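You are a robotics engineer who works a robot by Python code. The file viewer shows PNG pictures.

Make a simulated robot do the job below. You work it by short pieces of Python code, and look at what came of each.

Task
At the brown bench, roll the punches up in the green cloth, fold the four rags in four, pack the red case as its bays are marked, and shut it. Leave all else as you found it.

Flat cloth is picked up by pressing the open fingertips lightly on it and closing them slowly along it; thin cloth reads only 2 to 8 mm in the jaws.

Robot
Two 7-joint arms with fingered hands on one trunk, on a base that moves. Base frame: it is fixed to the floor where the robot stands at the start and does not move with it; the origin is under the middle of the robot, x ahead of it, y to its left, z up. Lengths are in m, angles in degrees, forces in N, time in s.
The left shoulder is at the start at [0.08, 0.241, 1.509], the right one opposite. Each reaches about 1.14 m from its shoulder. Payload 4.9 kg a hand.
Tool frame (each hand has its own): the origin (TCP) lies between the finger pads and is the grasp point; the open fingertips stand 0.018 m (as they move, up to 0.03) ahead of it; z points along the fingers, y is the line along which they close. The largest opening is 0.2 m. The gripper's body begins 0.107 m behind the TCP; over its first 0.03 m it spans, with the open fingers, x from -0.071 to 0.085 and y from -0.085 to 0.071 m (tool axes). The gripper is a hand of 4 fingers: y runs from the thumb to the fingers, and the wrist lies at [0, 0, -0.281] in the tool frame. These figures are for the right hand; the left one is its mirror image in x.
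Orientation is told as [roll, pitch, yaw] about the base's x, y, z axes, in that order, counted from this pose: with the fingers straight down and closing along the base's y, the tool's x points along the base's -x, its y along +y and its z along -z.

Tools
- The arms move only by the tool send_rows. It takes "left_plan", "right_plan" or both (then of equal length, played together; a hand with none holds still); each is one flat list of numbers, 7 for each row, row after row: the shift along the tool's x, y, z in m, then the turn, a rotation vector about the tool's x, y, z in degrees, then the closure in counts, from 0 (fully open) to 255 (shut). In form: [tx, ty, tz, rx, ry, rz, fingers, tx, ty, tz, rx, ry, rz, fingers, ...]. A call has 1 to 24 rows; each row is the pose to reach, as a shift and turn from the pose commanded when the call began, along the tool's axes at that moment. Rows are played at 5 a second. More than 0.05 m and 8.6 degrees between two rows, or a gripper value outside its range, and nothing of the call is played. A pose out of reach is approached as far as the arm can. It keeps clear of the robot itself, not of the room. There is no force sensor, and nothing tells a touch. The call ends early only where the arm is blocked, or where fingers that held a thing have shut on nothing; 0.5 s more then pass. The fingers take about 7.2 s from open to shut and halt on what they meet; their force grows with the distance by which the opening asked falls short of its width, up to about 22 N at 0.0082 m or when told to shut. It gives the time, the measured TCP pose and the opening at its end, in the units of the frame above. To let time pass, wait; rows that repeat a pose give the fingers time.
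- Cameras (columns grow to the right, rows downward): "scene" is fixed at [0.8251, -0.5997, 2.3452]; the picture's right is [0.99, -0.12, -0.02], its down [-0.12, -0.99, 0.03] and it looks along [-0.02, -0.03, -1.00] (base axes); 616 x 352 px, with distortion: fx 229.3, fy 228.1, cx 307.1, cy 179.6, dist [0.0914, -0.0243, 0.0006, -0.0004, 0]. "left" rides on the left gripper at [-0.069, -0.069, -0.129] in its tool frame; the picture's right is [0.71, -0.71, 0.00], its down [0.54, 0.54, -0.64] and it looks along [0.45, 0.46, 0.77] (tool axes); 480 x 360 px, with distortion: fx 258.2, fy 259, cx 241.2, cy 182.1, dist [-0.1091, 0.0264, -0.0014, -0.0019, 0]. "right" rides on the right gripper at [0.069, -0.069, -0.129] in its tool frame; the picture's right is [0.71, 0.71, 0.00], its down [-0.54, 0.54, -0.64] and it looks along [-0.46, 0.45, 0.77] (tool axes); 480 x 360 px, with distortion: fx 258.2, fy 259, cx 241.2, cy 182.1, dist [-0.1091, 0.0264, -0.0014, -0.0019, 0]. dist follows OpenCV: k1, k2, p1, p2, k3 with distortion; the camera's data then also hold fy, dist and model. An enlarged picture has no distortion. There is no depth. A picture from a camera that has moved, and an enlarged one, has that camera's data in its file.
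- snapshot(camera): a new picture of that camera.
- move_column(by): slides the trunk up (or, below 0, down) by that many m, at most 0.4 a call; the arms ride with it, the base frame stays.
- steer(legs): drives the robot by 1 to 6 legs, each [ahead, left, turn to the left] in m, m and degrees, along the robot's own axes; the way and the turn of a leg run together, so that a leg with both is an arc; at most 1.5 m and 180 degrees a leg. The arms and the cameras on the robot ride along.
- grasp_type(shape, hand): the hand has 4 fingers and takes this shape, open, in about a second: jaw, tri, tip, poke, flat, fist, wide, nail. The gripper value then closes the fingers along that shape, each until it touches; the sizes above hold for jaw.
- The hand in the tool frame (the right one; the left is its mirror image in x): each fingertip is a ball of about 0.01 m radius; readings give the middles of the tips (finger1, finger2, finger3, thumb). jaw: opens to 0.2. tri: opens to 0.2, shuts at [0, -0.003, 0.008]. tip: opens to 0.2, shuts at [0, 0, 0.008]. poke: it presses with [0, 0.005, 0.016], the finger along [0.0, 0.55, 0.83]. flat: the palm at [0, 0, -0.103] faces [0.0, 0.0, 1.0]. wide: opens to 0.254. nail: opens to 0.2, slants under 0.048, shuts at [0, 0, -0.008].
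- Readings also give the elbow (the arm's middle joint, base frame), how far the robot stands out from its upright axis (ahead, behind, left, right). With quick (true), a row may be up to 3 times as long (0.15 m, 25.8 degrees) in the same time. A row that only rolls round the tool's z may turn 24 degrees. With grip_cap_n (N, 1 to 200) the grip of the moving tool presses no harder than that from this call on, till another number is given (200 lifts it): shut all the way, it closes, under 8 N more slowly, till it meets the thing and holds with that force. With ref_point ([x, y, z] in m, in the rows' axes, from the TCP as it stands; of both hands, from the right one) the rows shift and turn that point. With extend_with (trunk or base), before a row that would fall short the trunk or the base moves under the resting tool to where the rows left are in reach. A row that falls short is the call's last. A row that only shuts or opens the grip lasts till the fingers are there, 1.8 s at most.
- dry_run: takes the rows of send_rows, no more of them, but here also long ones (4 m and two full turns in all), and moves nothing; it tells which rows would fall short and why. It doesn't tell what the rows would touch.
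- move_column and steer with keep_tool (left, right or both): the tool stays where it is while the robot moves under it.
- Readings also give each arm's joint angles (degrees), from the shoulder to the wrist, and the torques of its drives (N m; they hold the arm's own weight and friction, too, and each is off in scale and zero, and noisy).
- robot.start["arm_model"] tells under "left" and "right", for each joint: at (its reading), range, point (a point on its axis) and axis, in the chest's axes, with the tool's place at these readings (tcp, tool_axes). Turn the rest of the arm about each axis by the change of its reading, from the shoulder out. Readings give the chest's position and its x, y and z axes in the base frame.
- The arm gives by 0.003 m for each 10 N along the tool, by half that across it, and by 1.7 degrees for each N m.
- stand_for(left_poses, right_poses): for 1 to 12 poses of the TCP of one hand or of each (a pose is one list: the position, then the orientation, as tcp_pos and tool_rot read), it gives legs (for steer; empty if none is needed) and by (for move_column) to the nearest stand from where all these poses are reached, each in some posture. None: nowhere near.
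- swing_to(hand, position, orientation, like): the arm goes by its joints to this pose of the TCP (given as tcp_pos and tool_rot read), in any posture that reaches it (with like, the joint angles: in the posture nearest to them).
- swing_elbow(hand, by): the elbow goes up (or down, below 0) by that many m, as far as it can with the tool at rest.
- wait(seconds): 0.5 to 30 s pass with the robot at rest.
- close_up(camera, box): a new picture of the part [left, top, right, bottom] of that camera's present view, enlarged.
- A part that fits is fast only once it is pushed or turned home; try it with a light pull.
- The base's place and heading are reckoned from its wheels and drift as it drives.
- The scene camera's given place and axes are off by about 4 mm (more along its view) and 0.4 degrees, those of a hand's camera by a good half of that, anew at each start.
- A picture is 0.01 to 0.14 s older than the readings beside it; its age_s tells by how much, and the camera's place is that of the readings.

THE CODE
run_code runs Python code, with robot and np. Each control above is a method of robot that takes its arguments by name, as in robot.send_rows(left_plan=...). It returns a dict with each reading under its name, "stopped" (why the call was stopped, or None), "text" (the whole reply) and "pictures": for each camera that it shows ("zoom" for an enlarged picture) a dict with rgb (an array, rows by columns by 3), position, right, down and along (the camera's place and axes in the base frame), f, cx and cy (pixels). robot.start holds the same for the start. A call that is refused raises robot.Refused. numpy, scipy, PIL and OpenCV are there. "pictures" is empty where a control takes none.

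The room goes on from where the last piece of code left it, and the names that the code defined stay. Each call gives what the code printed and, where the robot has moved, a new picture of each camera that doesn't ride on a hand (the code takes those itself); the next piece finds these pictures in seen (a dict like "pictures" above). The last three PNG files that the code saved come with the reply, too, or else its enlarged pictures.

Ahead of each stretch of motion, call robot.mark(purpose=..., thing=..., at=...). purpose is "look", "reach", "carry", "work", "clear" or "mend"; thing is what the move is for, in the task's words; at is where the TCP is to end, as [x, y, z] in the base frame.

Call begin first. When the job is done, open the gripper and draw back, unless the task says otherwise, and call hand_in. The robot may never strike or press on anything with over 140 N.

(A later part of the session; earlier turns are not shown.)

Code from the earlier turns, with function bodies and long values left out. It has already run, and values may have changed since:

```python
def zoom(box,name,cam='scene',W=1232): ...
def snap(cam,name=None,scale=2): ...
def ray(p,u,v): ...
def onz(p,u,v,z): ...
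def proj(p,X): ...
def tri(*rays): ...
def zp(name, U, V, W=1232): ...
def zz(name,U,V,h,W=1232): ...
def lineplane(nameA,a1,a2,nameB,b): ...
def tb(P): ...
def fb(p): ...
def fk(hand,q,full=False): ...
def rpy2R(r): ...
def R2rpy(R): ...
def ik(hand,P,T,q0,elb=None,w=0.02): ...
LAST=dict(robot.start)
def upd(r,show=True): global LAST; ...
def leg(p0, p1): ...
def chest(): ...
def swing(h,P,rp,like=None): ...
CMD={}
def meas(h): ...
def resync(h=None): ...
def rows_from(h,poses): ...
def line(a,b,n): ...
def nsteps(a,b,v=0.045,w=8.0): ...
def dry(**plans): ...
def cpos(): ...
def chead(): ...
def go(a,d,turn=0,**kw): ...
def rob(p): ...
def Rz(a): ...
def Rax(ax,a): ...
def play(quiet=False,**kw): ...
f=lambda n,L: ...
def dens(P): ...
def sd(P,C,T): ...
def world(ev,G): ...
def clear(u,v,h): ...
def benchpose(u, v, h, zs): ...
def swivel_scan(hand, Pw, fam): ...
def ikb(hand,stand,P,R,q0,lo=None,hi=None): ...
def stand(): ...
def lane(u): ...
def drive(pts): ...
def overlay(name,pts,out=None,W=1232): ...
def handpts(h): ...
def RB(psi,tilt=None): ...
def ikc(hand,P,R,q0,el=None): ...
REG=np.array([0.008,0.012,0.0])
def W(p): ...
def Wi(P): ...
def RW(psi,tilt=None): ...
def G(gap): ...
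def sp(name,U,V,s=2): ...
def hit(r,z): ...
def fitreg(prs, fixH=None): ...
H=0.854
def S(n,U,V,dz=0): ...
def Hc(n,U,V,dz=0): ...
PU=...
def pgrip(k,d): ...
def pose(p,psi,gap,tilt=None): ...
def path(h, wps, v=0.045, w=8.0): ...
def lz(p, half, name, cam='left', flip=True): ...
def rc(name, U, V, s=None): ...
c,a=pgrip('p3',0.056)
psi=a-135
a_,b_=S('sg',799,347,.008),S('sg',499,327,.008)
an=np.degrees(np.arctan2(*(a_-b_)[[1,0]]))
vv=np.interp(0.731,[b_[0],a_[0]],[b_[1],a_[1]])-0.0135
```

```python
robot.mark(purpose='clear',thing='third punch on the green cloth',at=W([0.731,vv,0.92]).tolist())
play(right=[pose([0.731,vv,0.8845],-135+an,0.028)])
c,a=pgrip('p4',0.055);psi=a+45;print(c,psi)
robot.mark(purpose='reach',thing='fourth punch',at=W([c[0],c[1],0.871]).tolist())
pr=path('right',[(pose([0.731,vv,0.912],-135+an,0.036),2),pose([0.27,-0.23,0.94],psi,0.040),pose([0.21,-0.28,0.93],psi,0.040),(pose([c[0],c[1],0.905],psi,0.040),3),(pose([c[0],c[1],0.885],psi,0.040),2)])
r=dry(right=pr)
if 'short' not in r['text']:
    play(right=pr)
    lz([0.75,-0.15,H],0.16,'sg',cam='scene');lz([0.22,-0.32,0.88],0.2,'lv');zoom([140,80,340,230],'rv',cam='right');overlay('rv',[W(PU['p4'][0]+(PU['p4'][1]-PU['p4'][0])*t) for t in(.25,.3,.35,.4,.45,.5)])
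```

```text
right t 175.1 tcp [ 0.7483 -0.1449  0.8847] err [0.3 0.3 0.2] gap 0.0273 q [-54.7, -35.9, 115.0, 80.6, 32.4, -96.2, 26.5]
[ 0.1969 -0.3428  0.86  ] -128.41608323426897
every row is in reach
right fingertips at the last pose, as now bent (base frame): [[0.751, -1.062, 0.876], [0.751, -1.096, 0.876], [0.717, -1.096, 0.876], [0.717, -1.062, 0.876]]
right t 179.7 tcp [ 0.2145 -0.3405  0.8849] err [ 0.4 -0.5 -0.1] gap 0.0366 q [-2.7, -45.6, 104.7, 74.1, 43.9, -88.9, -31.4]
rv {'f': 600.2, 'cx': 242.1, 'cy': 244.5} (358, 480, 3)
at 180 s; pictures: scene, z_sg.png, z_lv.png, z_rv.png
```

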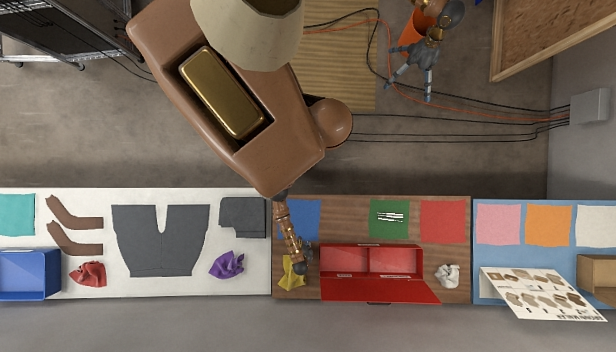

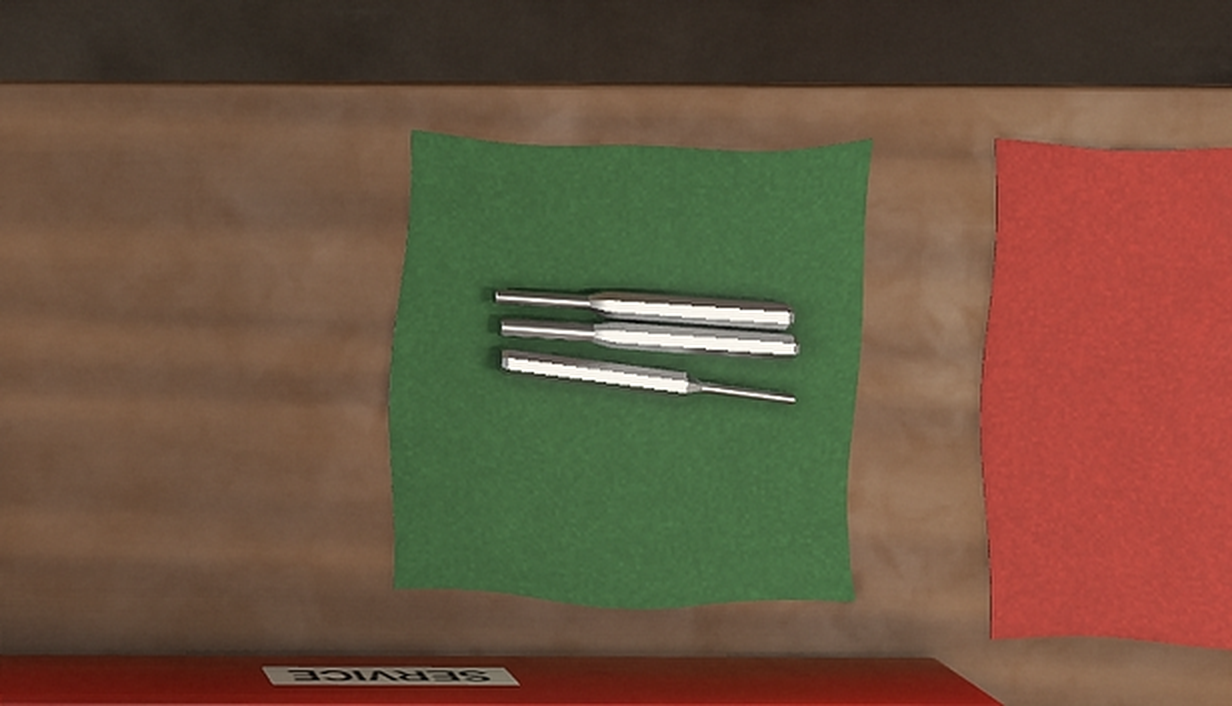

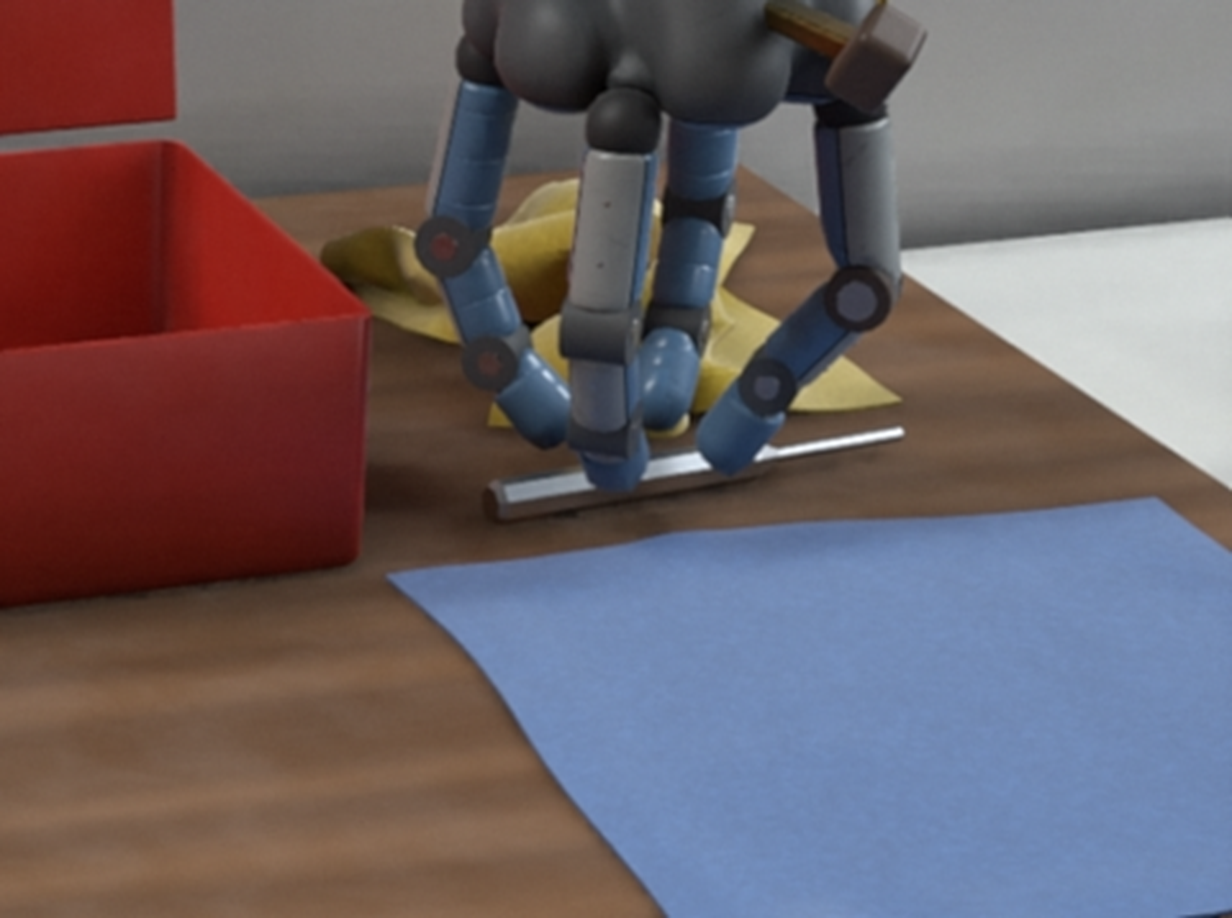

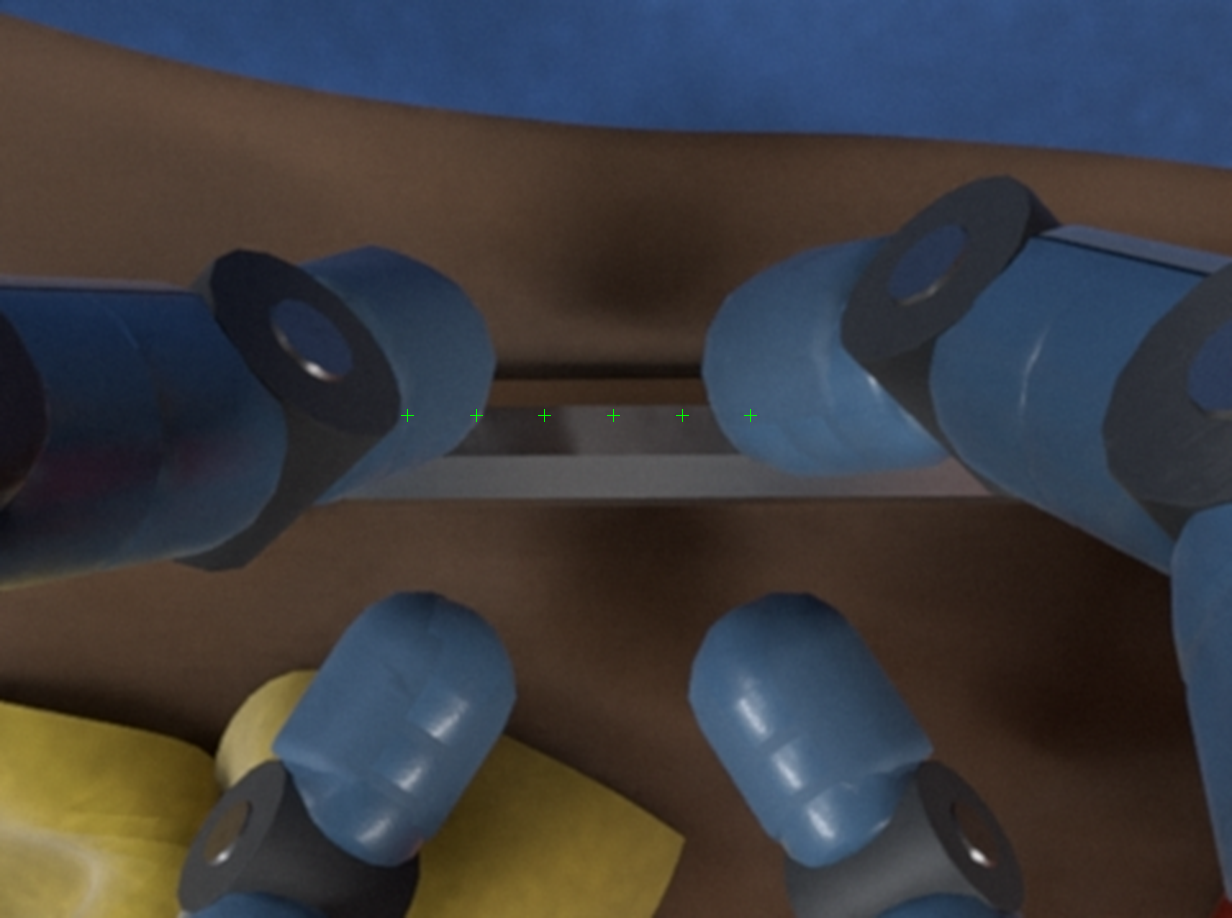

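```python
l2=(S('sg',793,319,.008),S('sg',496,297,.008));l1=(S('sg',799,347,.008),S('sg',501,328,.008))
vv=np.mean([np.interp(0.78,[l[1][0],l[0][0]],[l[1][1],l[0][1]]) for l in(l1,l2)]);an=-3.7;print(vv)
play(right=path('right',[(pose([c[0],c[1],0.8705],psi,0.038),3)]))
play(right=[pose([c[0],c[1],0.8705],psi,0.0)],grip_cap_n=12);print(LAST['right_fingertips'])
robot.mark(purpose='carry',thing='fourth punch to the green cloth',at=W([0.78,vv,0.885]).tolist())
play(right=path('right',[(pose([c[0],c[1]+.002,0.89],psi,0.0),3),(pose([c[0]+.005,c[1]+.05,0.915],psi,0.0),3),(pose([0.26,-0.22,0.925],psi,0.0),3),(pose([0.75,vv-.005,0.92],-135+an,0.0),12),(pose([0.78,vv,0.902],-135+an,0.0),3),(pose([0.78,vv,0.887],-135+an,0.0),3)]));print(LAST['right_fingertips'])
lz([0.76,-0.13,0.88],0.12,'lv');zoom([140,80,340,230],'rv',cam='right')
```

```text
-0.13042801186389621
right t 180.6 tcp [ 0.2138 -0.3399  0.8705] err [-0.2  0.1  0. ] gap 0.036 q [-3.0, -45.2, 104.3, 72.5, 43.7, -87.3, -31.9]
right t 182.1 tcp [ 0.2143 -0.3403  0.8721] err [ 0.3 -0.3  1.6] gap 0.0231 q [-3.0, -45.2, 104.3, 72.5, 43.7, -87.4, -31.8]
[[0.016, -0.0033, 0.0052], [-0.0029, 0.0152, 0.0054], [-0.0164, 0.0037, 0.0048], [0.0006, -0.0145, 0.0051]]
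right t 188.5 tcp [ 0.7972 -0.1269  0.8872] err [0.2 0.3 0.2] gap 0.0225 q [-61.2, -40.1, 113.6, 76.0, 36.4, -93.8, 31.9]
[[0.0155, -0.0038, 0.0048], [-0.0029, 0.0152, 0.0054], [-0.0164, 0.0037, 0.0048], [0.0006, -0.0145, 0.0051]]
rv {'f': 600.2, 'cx': 242.1, 'cy': 244.5} (358, 480, 3)
at 189 s; pictures: scene, z_lv.png, z_rv.png
```

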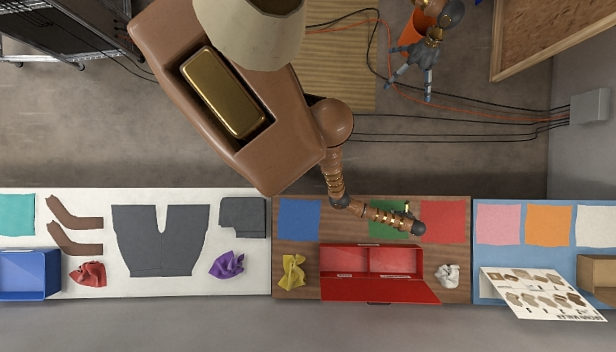

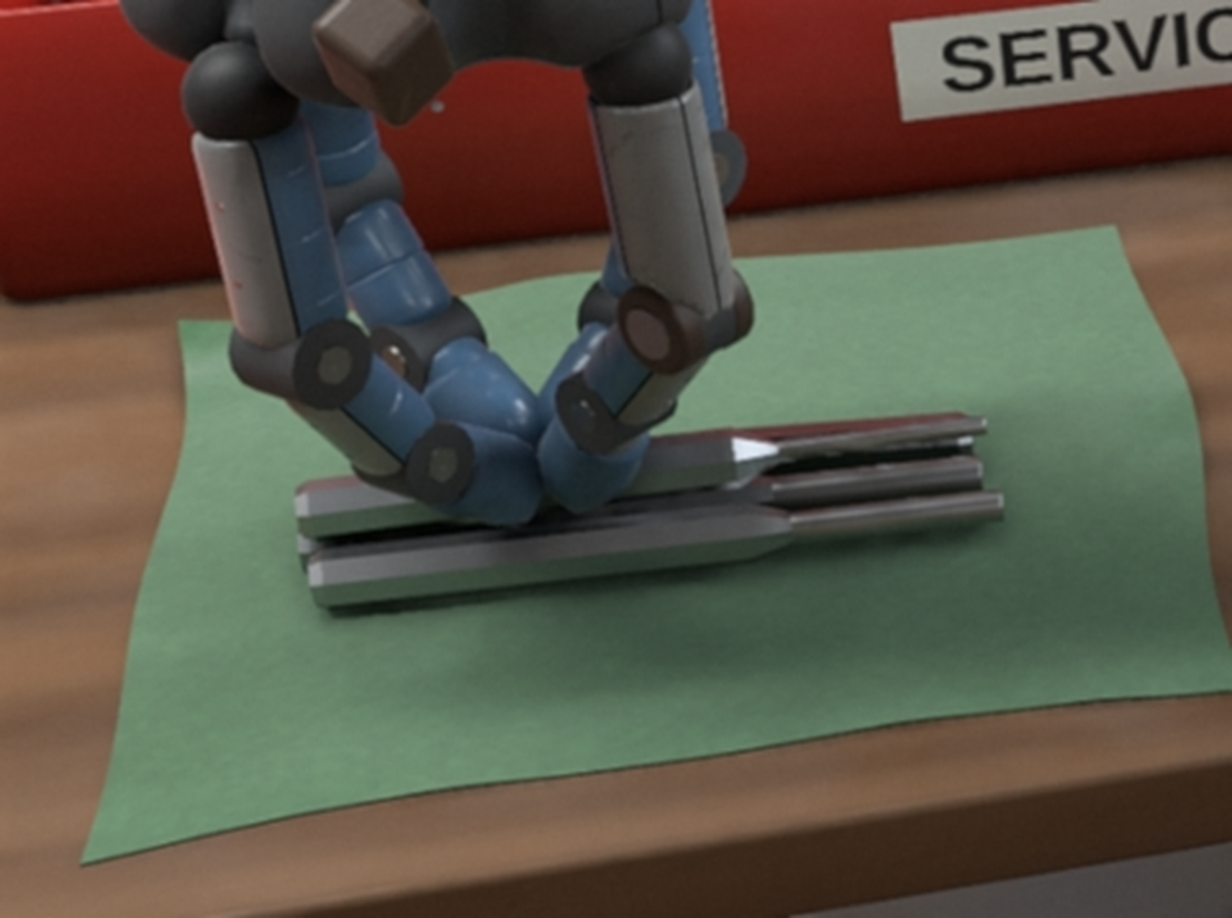

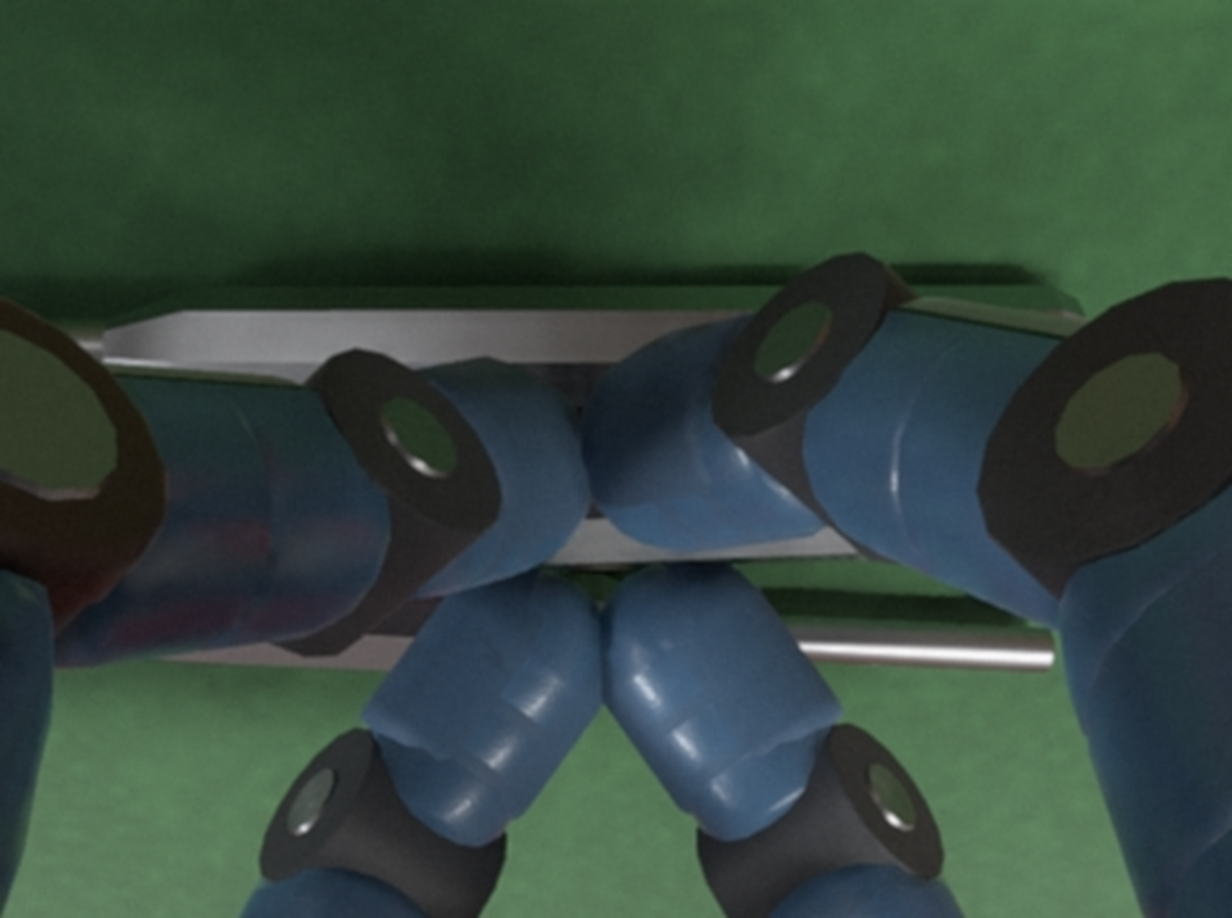

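```python
play(right=[pose([0.78,vv,0.8855],-135+an,0.0)],quiet=True)
robot.mark(purpose='clear',thing='fourth punch on the green cloth',at=W([0.78,vv,0.91]).tolist())
play(right=[pose([0.78,vv,0.8855],-135+an,0.028)])
e=S('sg',640,146);print('edge',e)
pc=[0.755,e[1]-0.004-0.0235]
robot.mark(purpose='reach',thing='front edge of the green cloth',at=W([*pc,0.869]).tolist())
play(right=path('right',[(pose([0.78,vv,0.905],-135+an,0.036),2),(pose([*pc,0.90],-137,0.047),4),(pose([*pc,0.878],-137,0.047),2),(pose([*pc,0.8695],-137,0.047),3)]))
print(LAST['right_fingertips'],LAST['right_joint torques'])
lz([0.76,-0.10,0.88],0.16,'lv');zoom([140,80,340,230],'rv',cam='right')
```

```text
right t 189.9 tcp [ 0.7971 -0.1273  0.8852] err [ 0.1 -0.1 -0.3] gap 0.0279 q [-61.2, -40.1, 113.5, 75.8, 36.4, -93.5, 31.8]
edge [ 0.7538 -0.0341  0.854 ]
right t 192.4 tcp [ 0.7726 -0.0584  0.8701] err [ 0.7 -0.1  0.6] gap 0.0465 q [-54.8, -32.8, 108.0, 86.8, 31.5, -96.7, 33.8]
[[0.0329, 0.0, 0.0081], [0.0007, 0.0318, 0.0073], [-0.034, -0.0004, 0.0082], [0.0, -0.0337, 0.0083]] [-1.54, -23.14, 4.25, 7.6, 0.01, -0.25, 0.09]
rv {'f': 600.2, 'cx': 242.1, 'cy': 244.5} (358, 480, 3)
at 192 s; pictures: scene, z_lv.png, z_rv.png
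```

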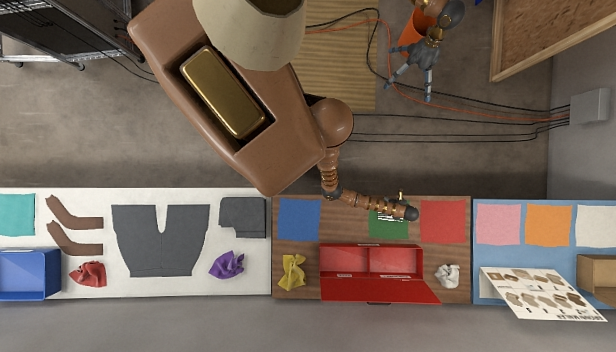

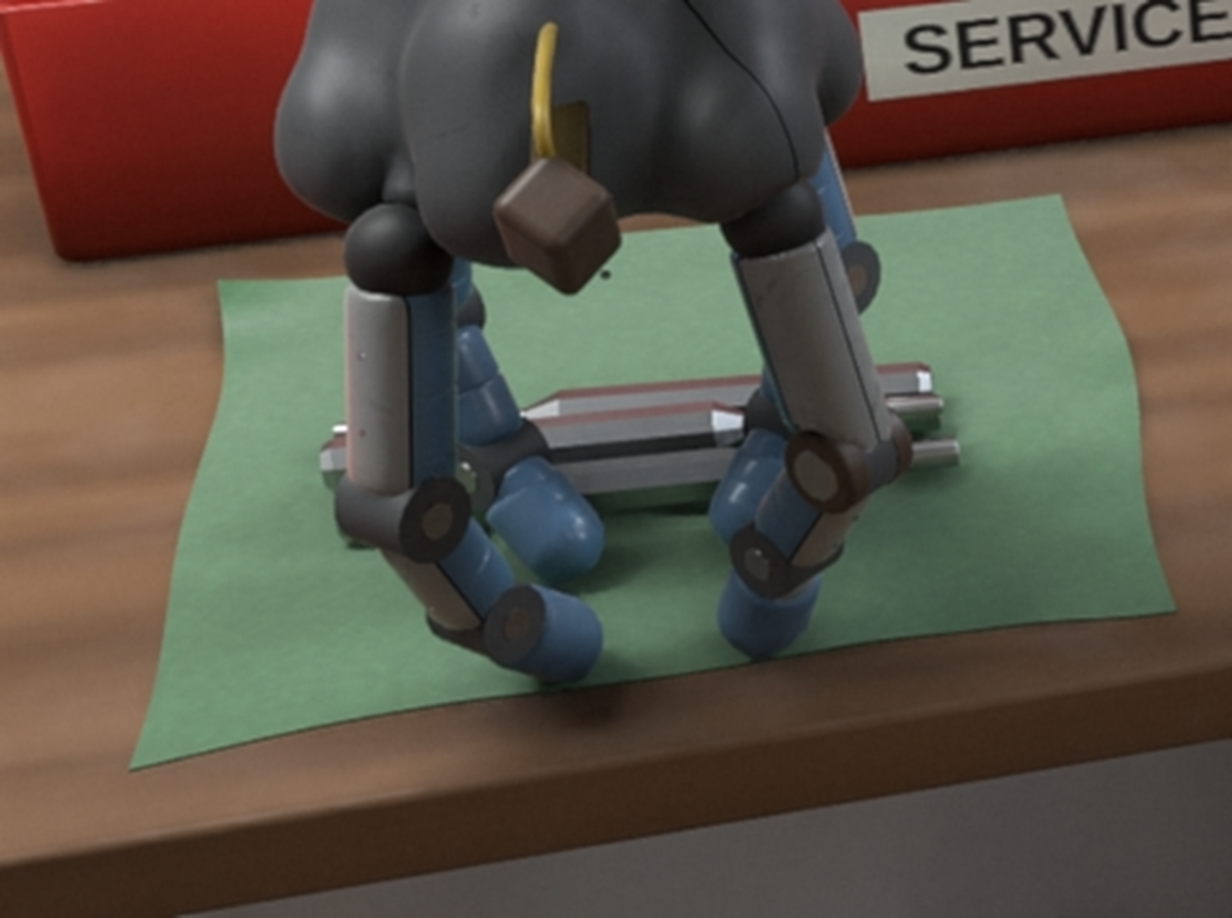

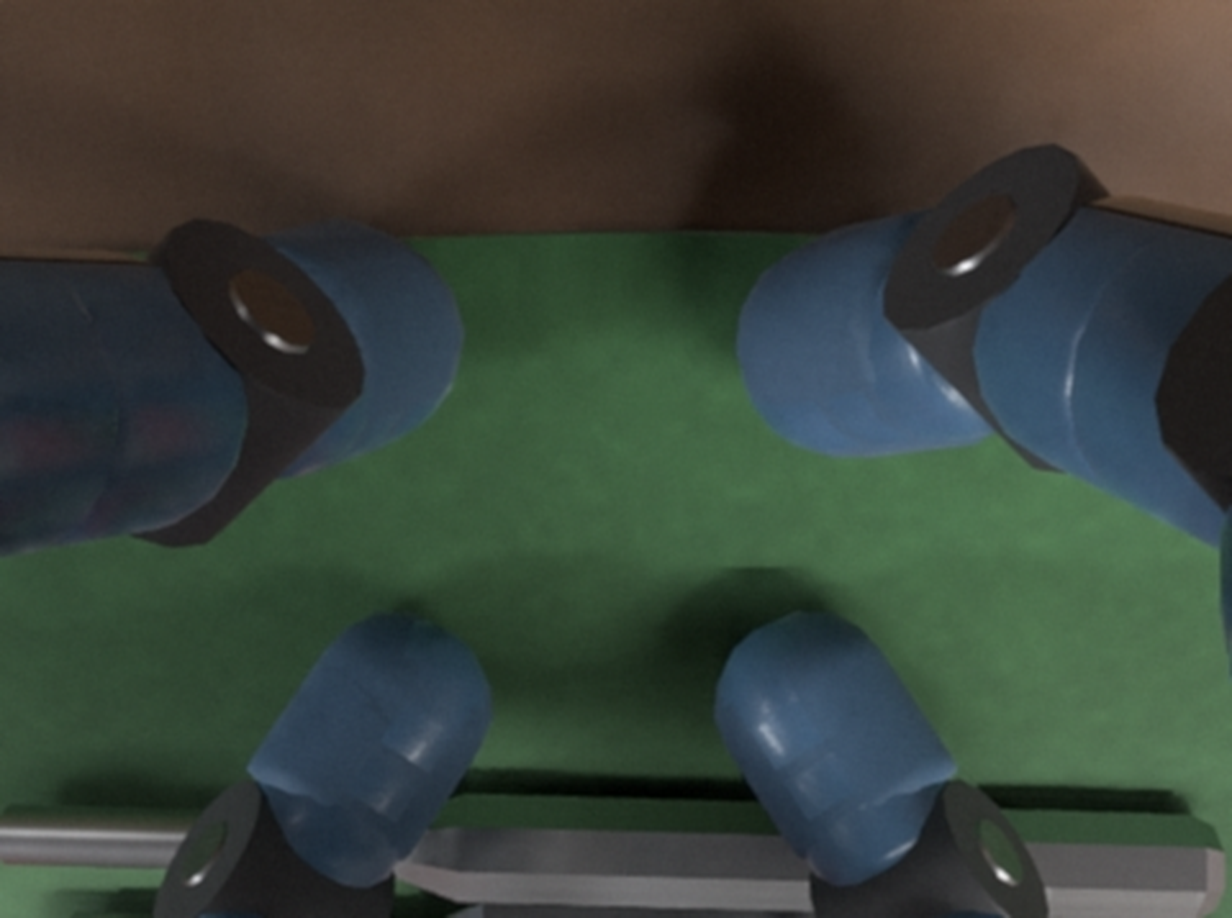

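```python
play(right=[pose([*pc,0.8675],-137,0.047)]);print(LAST['right_fingertips'],LAST['right_joint torques'])
pc2=[pc[0],pc[1]-0.008]
play(right=path('right',[(pose([*pc2,0.8675],-137,0.008),9),(pose([*pc2,0.8675],-137,0.0),3)]),grip_cap_n=14);print(LAST['right_fingertips'],LAST['right_joint torques'])
lz([0.76,-0.10,0.88],0.16,'lv');zoom([140,80,340,230],'rv',cam='right')
```

```text
right t 192.7 tcp [ 0.7722 -0.0585  0.8699] err [ 0.3 -0.1  2.4] gap 0.0468 q [-54.8, -32.7, 108.0, 86.8, 31.5, -96.6, 33.8]
[[0.0329, 0.0, 0.0081], [0.0007, 0.0318, 0.0073], [-0.034, -0.0004, 0.0082], [0.0002, -0.0329, 0.0081]] [-0.36, -21.23, 3.9, 6.75, -0.09, -0.33, 0.02]
right t 196.2 tcp [ 0.7723 -0.066   0.8684] err [0.4 0.3 0.9] gap 0.0225 q [-55.0, -33.3, 108.3, 85.8, 31.9, -96.0, 33.2]
[[0.01, -0.0005, 0.0022], [-0.0002, 0.0097, 0.0033], [-0.0103, -0.0011, 0.0021], [0.0003, -0.013, 0.0035]] [-0.94, -23.16, 4.79, 7.63, -0.11, -0.24, 0.07]
rv {'f': 600.2, 'cx': 242.1, 'cy': 244.5} (358, 480, 3)
at 196 s; pictures: scene, z_lv.png, z_rv.png
```

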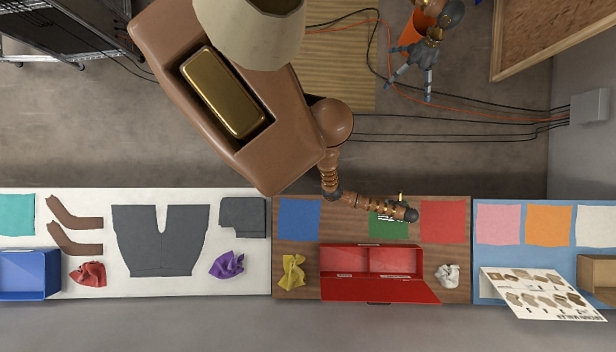

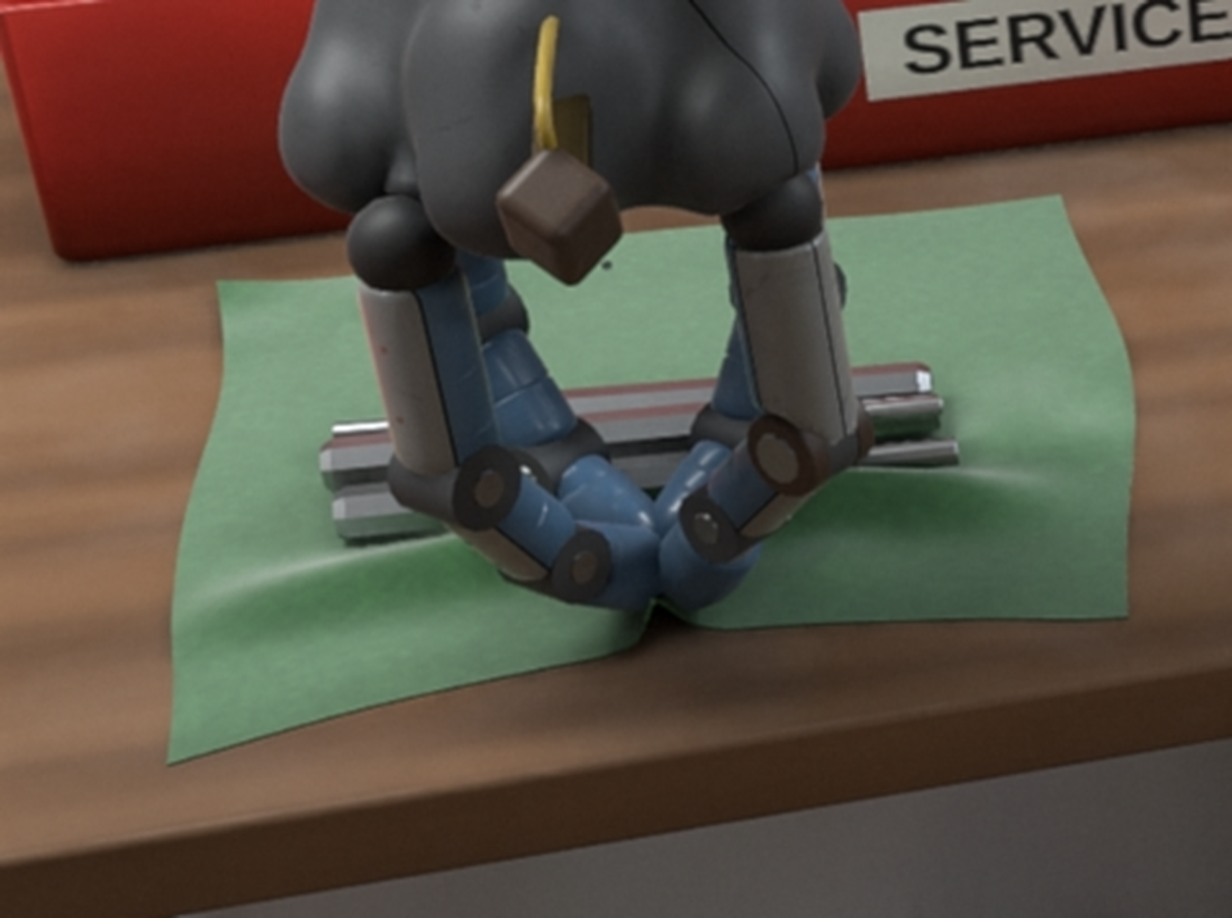

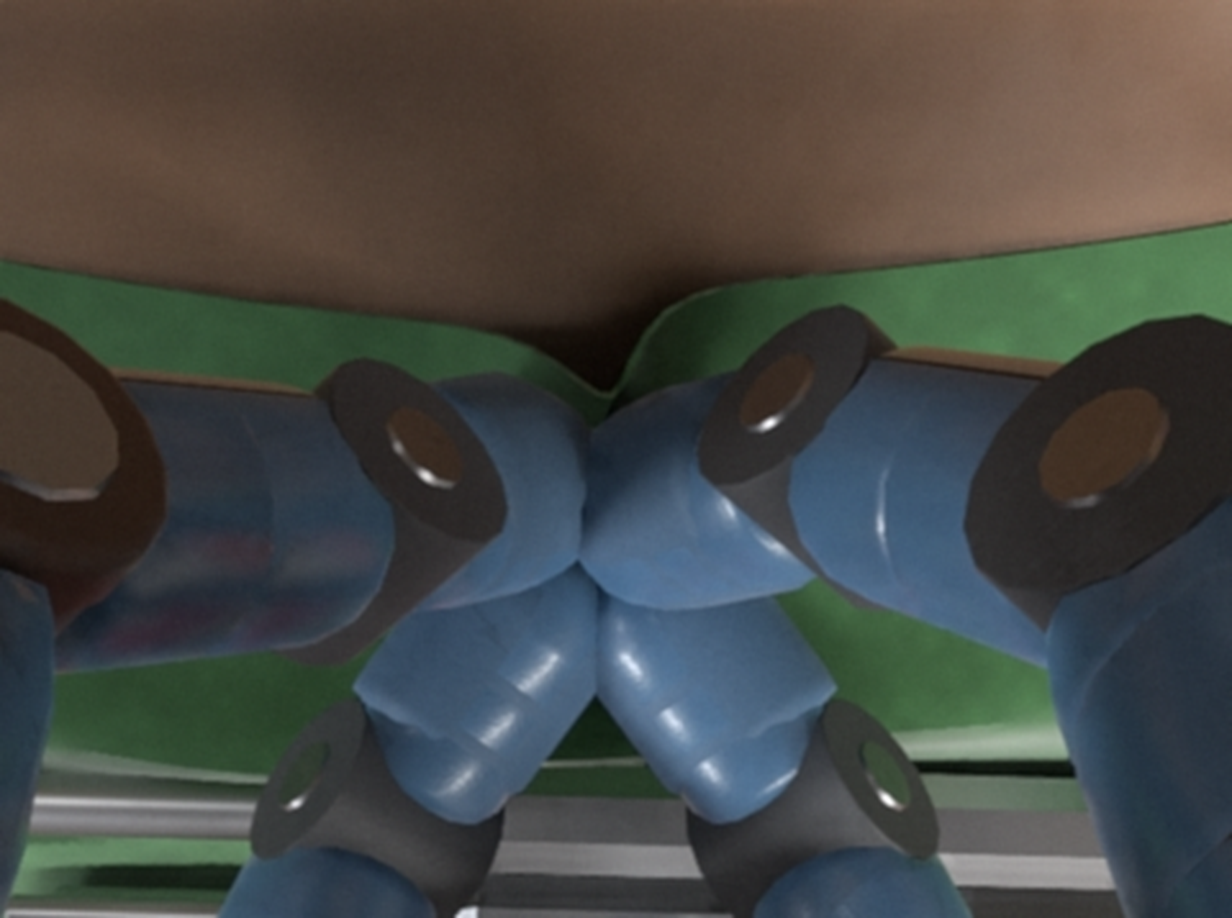

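```python
robot.mark(purpose='work',thing='fold the green cloth over the punches',at=W([0.755,-0.15,0.895]).tolist())
play(right=path('right',[(pose([pc2[0],pc2[1]-.003,0.895],-137,0.0),4)]));print(LAST['right_fingertips'])
lz([0.76,-0.10,0.88],0.16,'lv');zoom([140,80,340,230],'rv',cam='right')
```

```text
right t 197.5 tcp [ 0.7719 -0.0692  0.895 ] err [-0.   0.2  0. ] gap 0.0147 q [-55.1, -33.8, 109.9, 88.4, 32.3, -99.3, 33.5]
[[0.0147, -0.0011, 0.0073], [0.0007, 0.0128, 0.0078], [-0.015, 0.0004, 0.0067], [0.0, -0.0175, 0.0072]]
rv {'f': 600.2, 'cx': 242.1, 'cy': 244.5} (358, 480, 3)
at 198 s; pictures: scene, z_lv.png, z_rv.png
```

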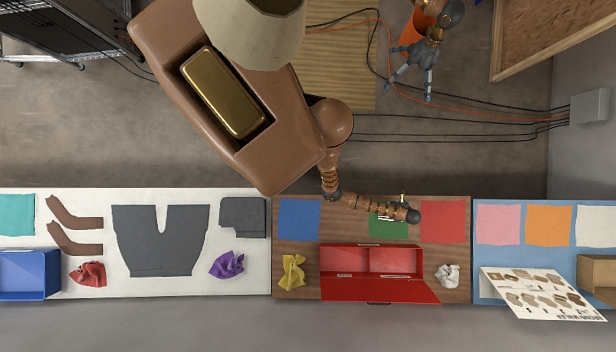

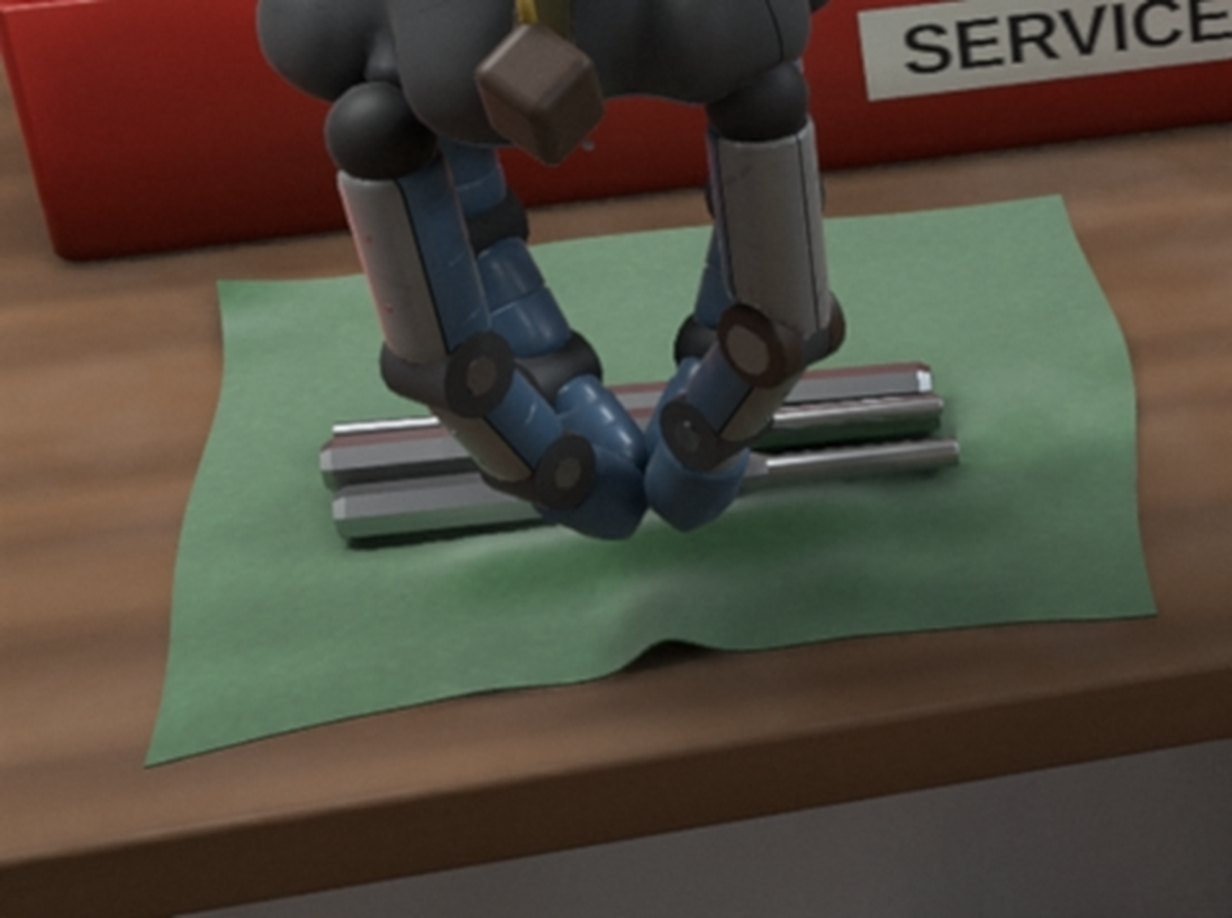

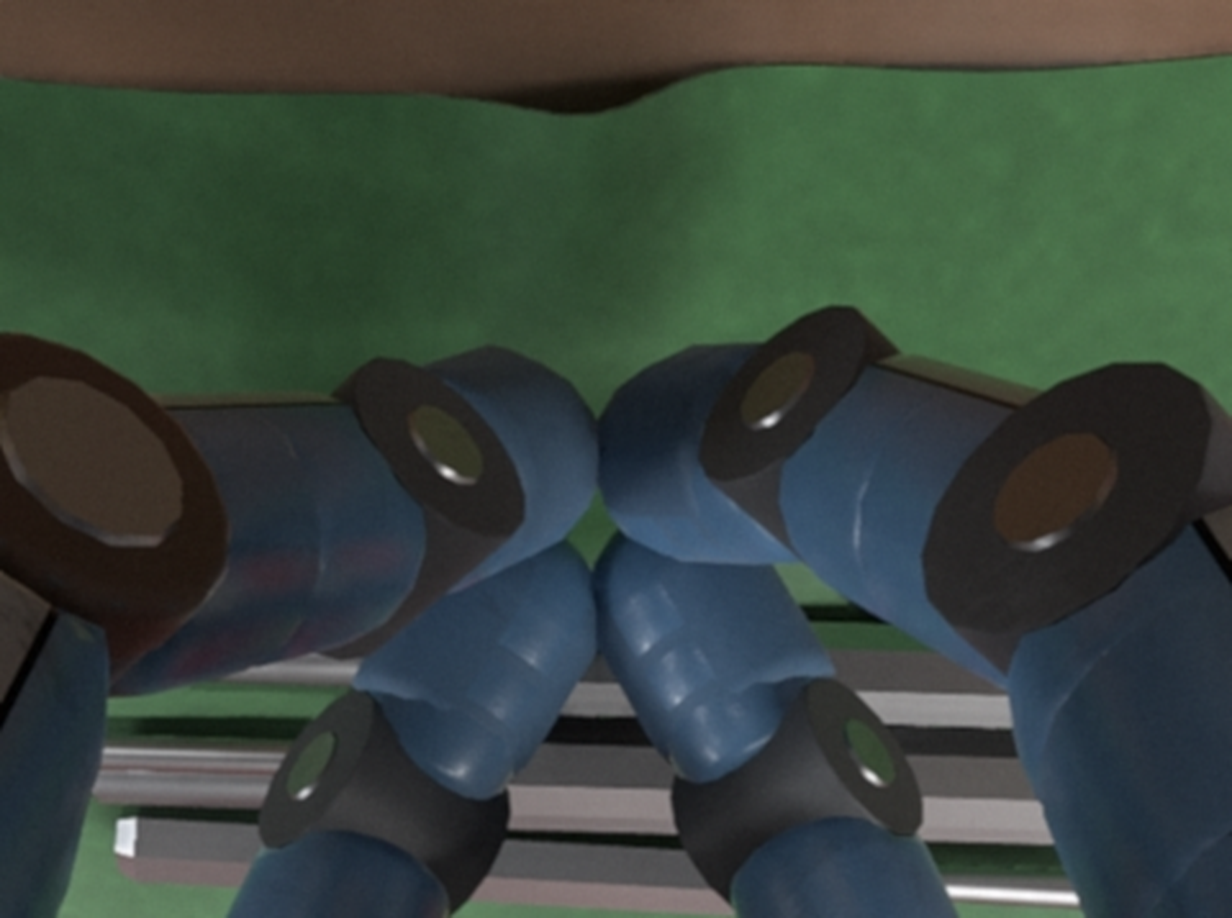

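```python
e=Wi(hit(rc('rv',400,96),H));e2=Wi(hit(rc('rv',850,68),H));print(e,e2)
pc=[0.756,(e[1]+e2[1])/2-0.008]
robot.mark(purpose='mend',thing='front edge of the green cloth',at=W([*pc,0.868]).tolist())
play(right=path('right',[pose([pc[0],pc[1],0.92],-92,0.045)]),quiet=True)
upd(robot.grasp_type(shape='tip',hand='right'));print(LAST['time_s'],LAST['right_fingertips'],LAST['right_finger_gap'])
play(right=[[p[0],p[1],G(0.046)] for p in path('right',[(pose([*pc,0.882],-92,0.046),22)])]);print(LAST['right_fingertips'])
```

```text
[ 0.7326 -0.038   0.854 ] [ 0.7825 -0.0365  0.854 ]
200.4 [[0.1363, 0.0003, -0.0051], [-0.0002, 0.1083, 0.0094], [-0.1357, -0.0006, -0.0046], [-0.0002, -0.1068, 0.0087]] 0.1884
right t 205.3 tcp [ 0.7737 -0.042   0.8822] err [ 0.8 -0.   0.2] gap 0.0462 q [-52.2, -39.0, 97.8, 89.6, 38.7, -94.6, -3.0]
[[0.1428, 0.0002, -0.0102], [-0.0001, 0.0324, 0.008], [-0.1456, 0.0001, -0.0133], [-0.001, -0.0323, 0.0079]]
at 205 s; pictures: scene
```

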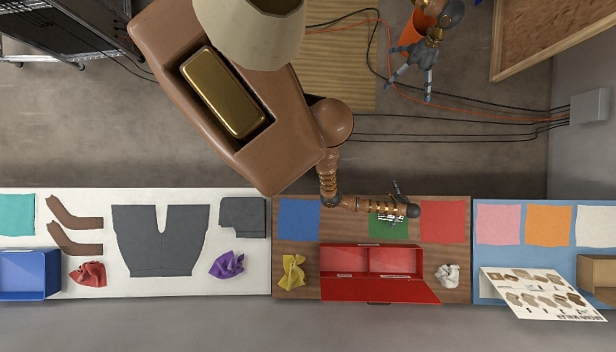

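```python
robot.mark(purpose='reach',thing='front edge of the green cloth',at=W([*pc,0.868]).tolist())
play(right=path('right',[(pose([*pc,0.868],-92,0.046),3)]),quiet=True)
play(right=path('right',[(pose([*pc,0.868],-92,0.0),11),(pose([*pc,0.868],-92,0.0),2)]),grip_cap_n=14);print(LAST['right_fingertips'])
lz([0.76,-0.08,0.88],0.16,'lv');zoom([140,80,340,230],'rv',cam='right')
```

```text
right t 213.5 tcp [ 0.774  -0.0422  0.8727] err [ 1.1 -0.3  4.7] gap 0.0 q [-52.4, -38.8, 97.4, 88.4, 38.4, -93.3, -3.3]
[[0.1236, 0.0001, 0.0026], [0.0003, 0.0046, 0.0111], [-0.1245, -0.0004, 0.0024], [0.0005, -0.0083, 0.0117]]
rv {'f': 600.2, 'cx': 242.1, 'cy': 244.5} (358, 480, 3)
at 215 s; pictures: scene, z_lv.png, z_rv.png
```

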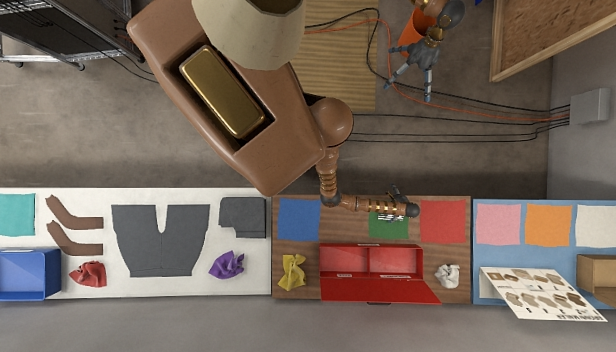

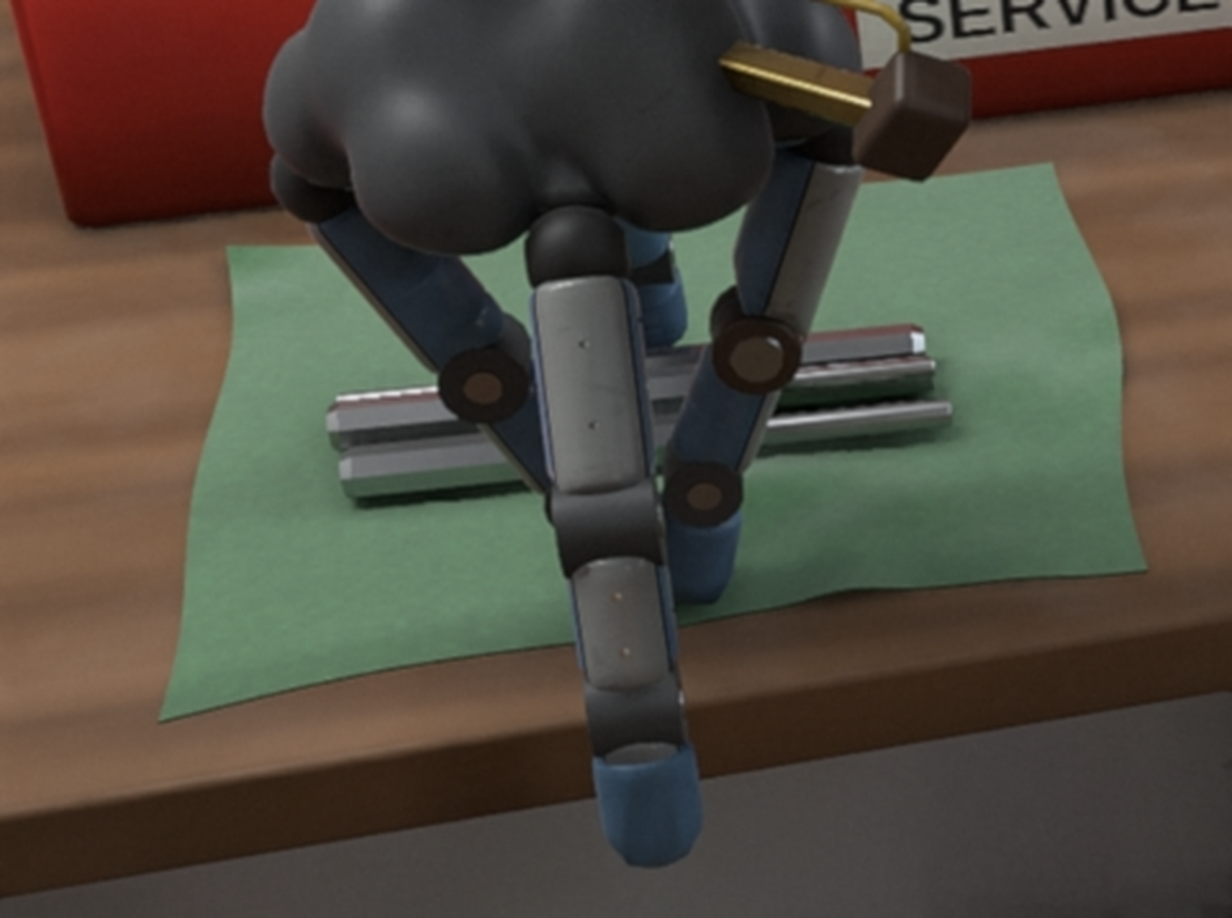

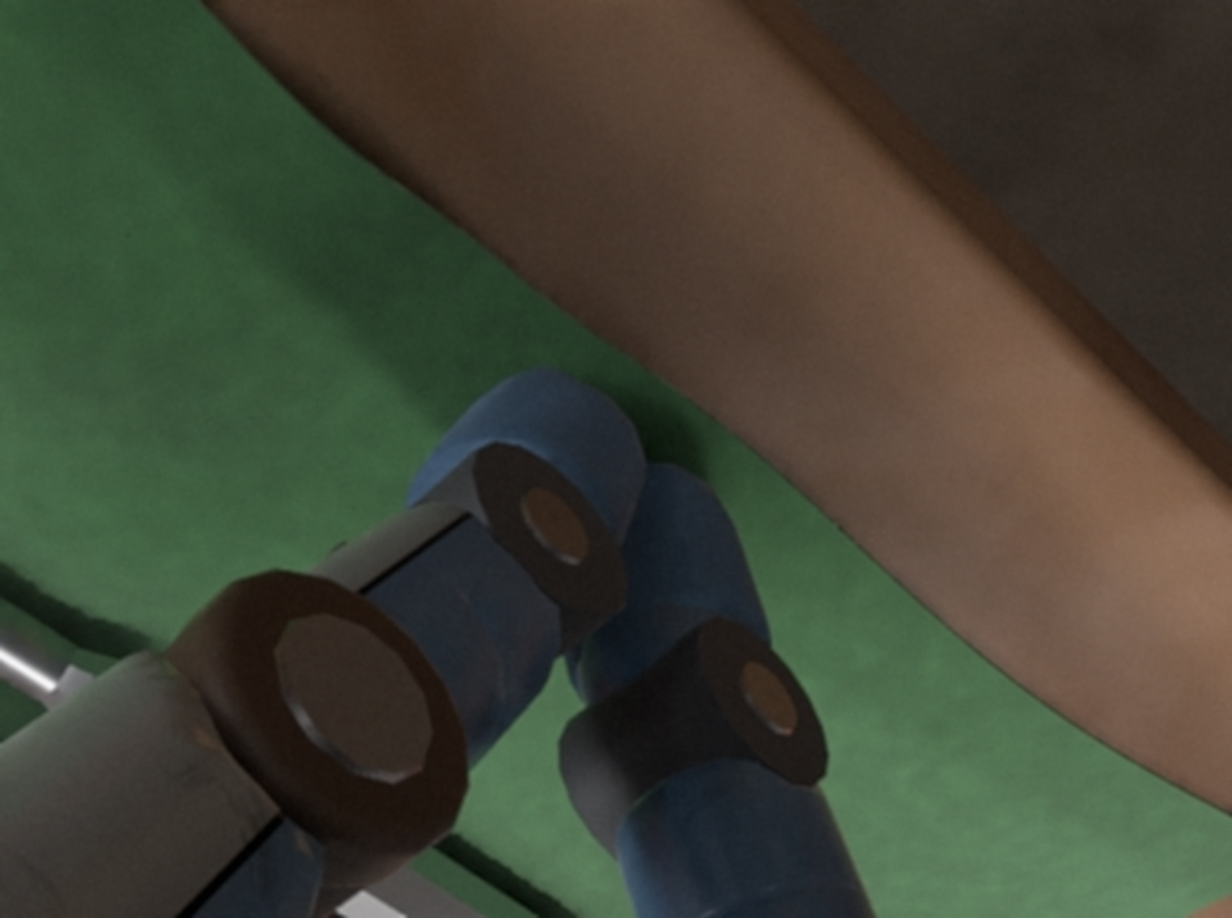

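```python
e=Wi(hit(rc('rv',700,403),H));print(e)
pc=[0.756,e[1]-0.005-0.026]
robot.mark(purpose='mend',thing='front edge of the green cloth',at=W([*pc,0.869]).tolist())
a=Wi(CMD['right'][0])
play(right=path('right',[(pose([a[0],a[1],0.885],-92,0.0),2),(pose([a[0],a[1],0.91],-80,0.01),2),(pose([pc[0],pc[1],0.90],-2,0.032),10),(pose([*pc,0.878],-2,0.032),3)]));print(LAST['right_fingertips'],LAST['right_tool_rot'])
play(right=path('right',[(pose([*pc,0.869],-2,0.032),3)]));print(LAST['right_fingertips'],LAST['right_tool_rot'])
lz([0.76,-0.08,0.88],0.16,'lv');zoom([140,80,340,230],'rv',cam='right')
play(right=path('right',[(pose([pc[0],pc[1]-.004,0.869],-2,0.016),3)]));print(LAST['right_fingertips'],LAST['right_tool_rot'])
zoom([140,80,340,230],'rv2',cam='right');
```

```text
[ 0.7582 -0.0334  0.854 ]
right t 218.4 tcp [ 0.7728 -0.0614  0.8782] err [-0.2 -0.2  0.2] gap 0.0312 q [-51.8, -51.7, 84.8, 87.2, 51.9, -83.9, -86.1]
[[0.1438, 0.0001, -0.0109], [-0.0002, 0.0252, 0.0075], [-0.1459, -0.0007, -0.0134], [0.0003, -0.0264, 0.0081]] [0.2, 0.0, -8.7]
right t 219.5 tcp [ 0.773  -0.0612  0.8698] err [ 0.  -0.   0.8] gap 0.0315 q [-52.1, -51.3, 84.4, 86.3, 51.5, -83.1, -86.4]
[[0.1438, 0.0001, -0.0109], [-0.0002, 0.0252, 0.0075], [-0.1459, -0.0007, -0.0134], [0.0002, -0.0245, 0.0076]] [0.1, 0.0, -8.7]
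rv {'f': 600.2, 'cx': 242.1, 'cy': 244.5} (358, 480, 3)
right t 220.7 tcp [ 0.7733 -0.0648  0.8686] err [ 0.4  0.4 -0.4] gap 0.0153 q [-52.2, -51.4, 84.6, 85.7, 51.7, -82.9, -86.8]
[[0.1394, -0.0001, -0.0066], [0.0, 0.0104, 0.0035], [-0.142, -0.0001, -0.0097], [0.0002, -0.0131, 0.0044]] [0.1, 0.0, -8.7]
rv2 {'f': 600.2, 'cx': 242.1, 'cy': 244.5} (358, 480, 3)
at 221 s; pictures: scene, z_lv.png, z_rv.png, z_rv2.png
```

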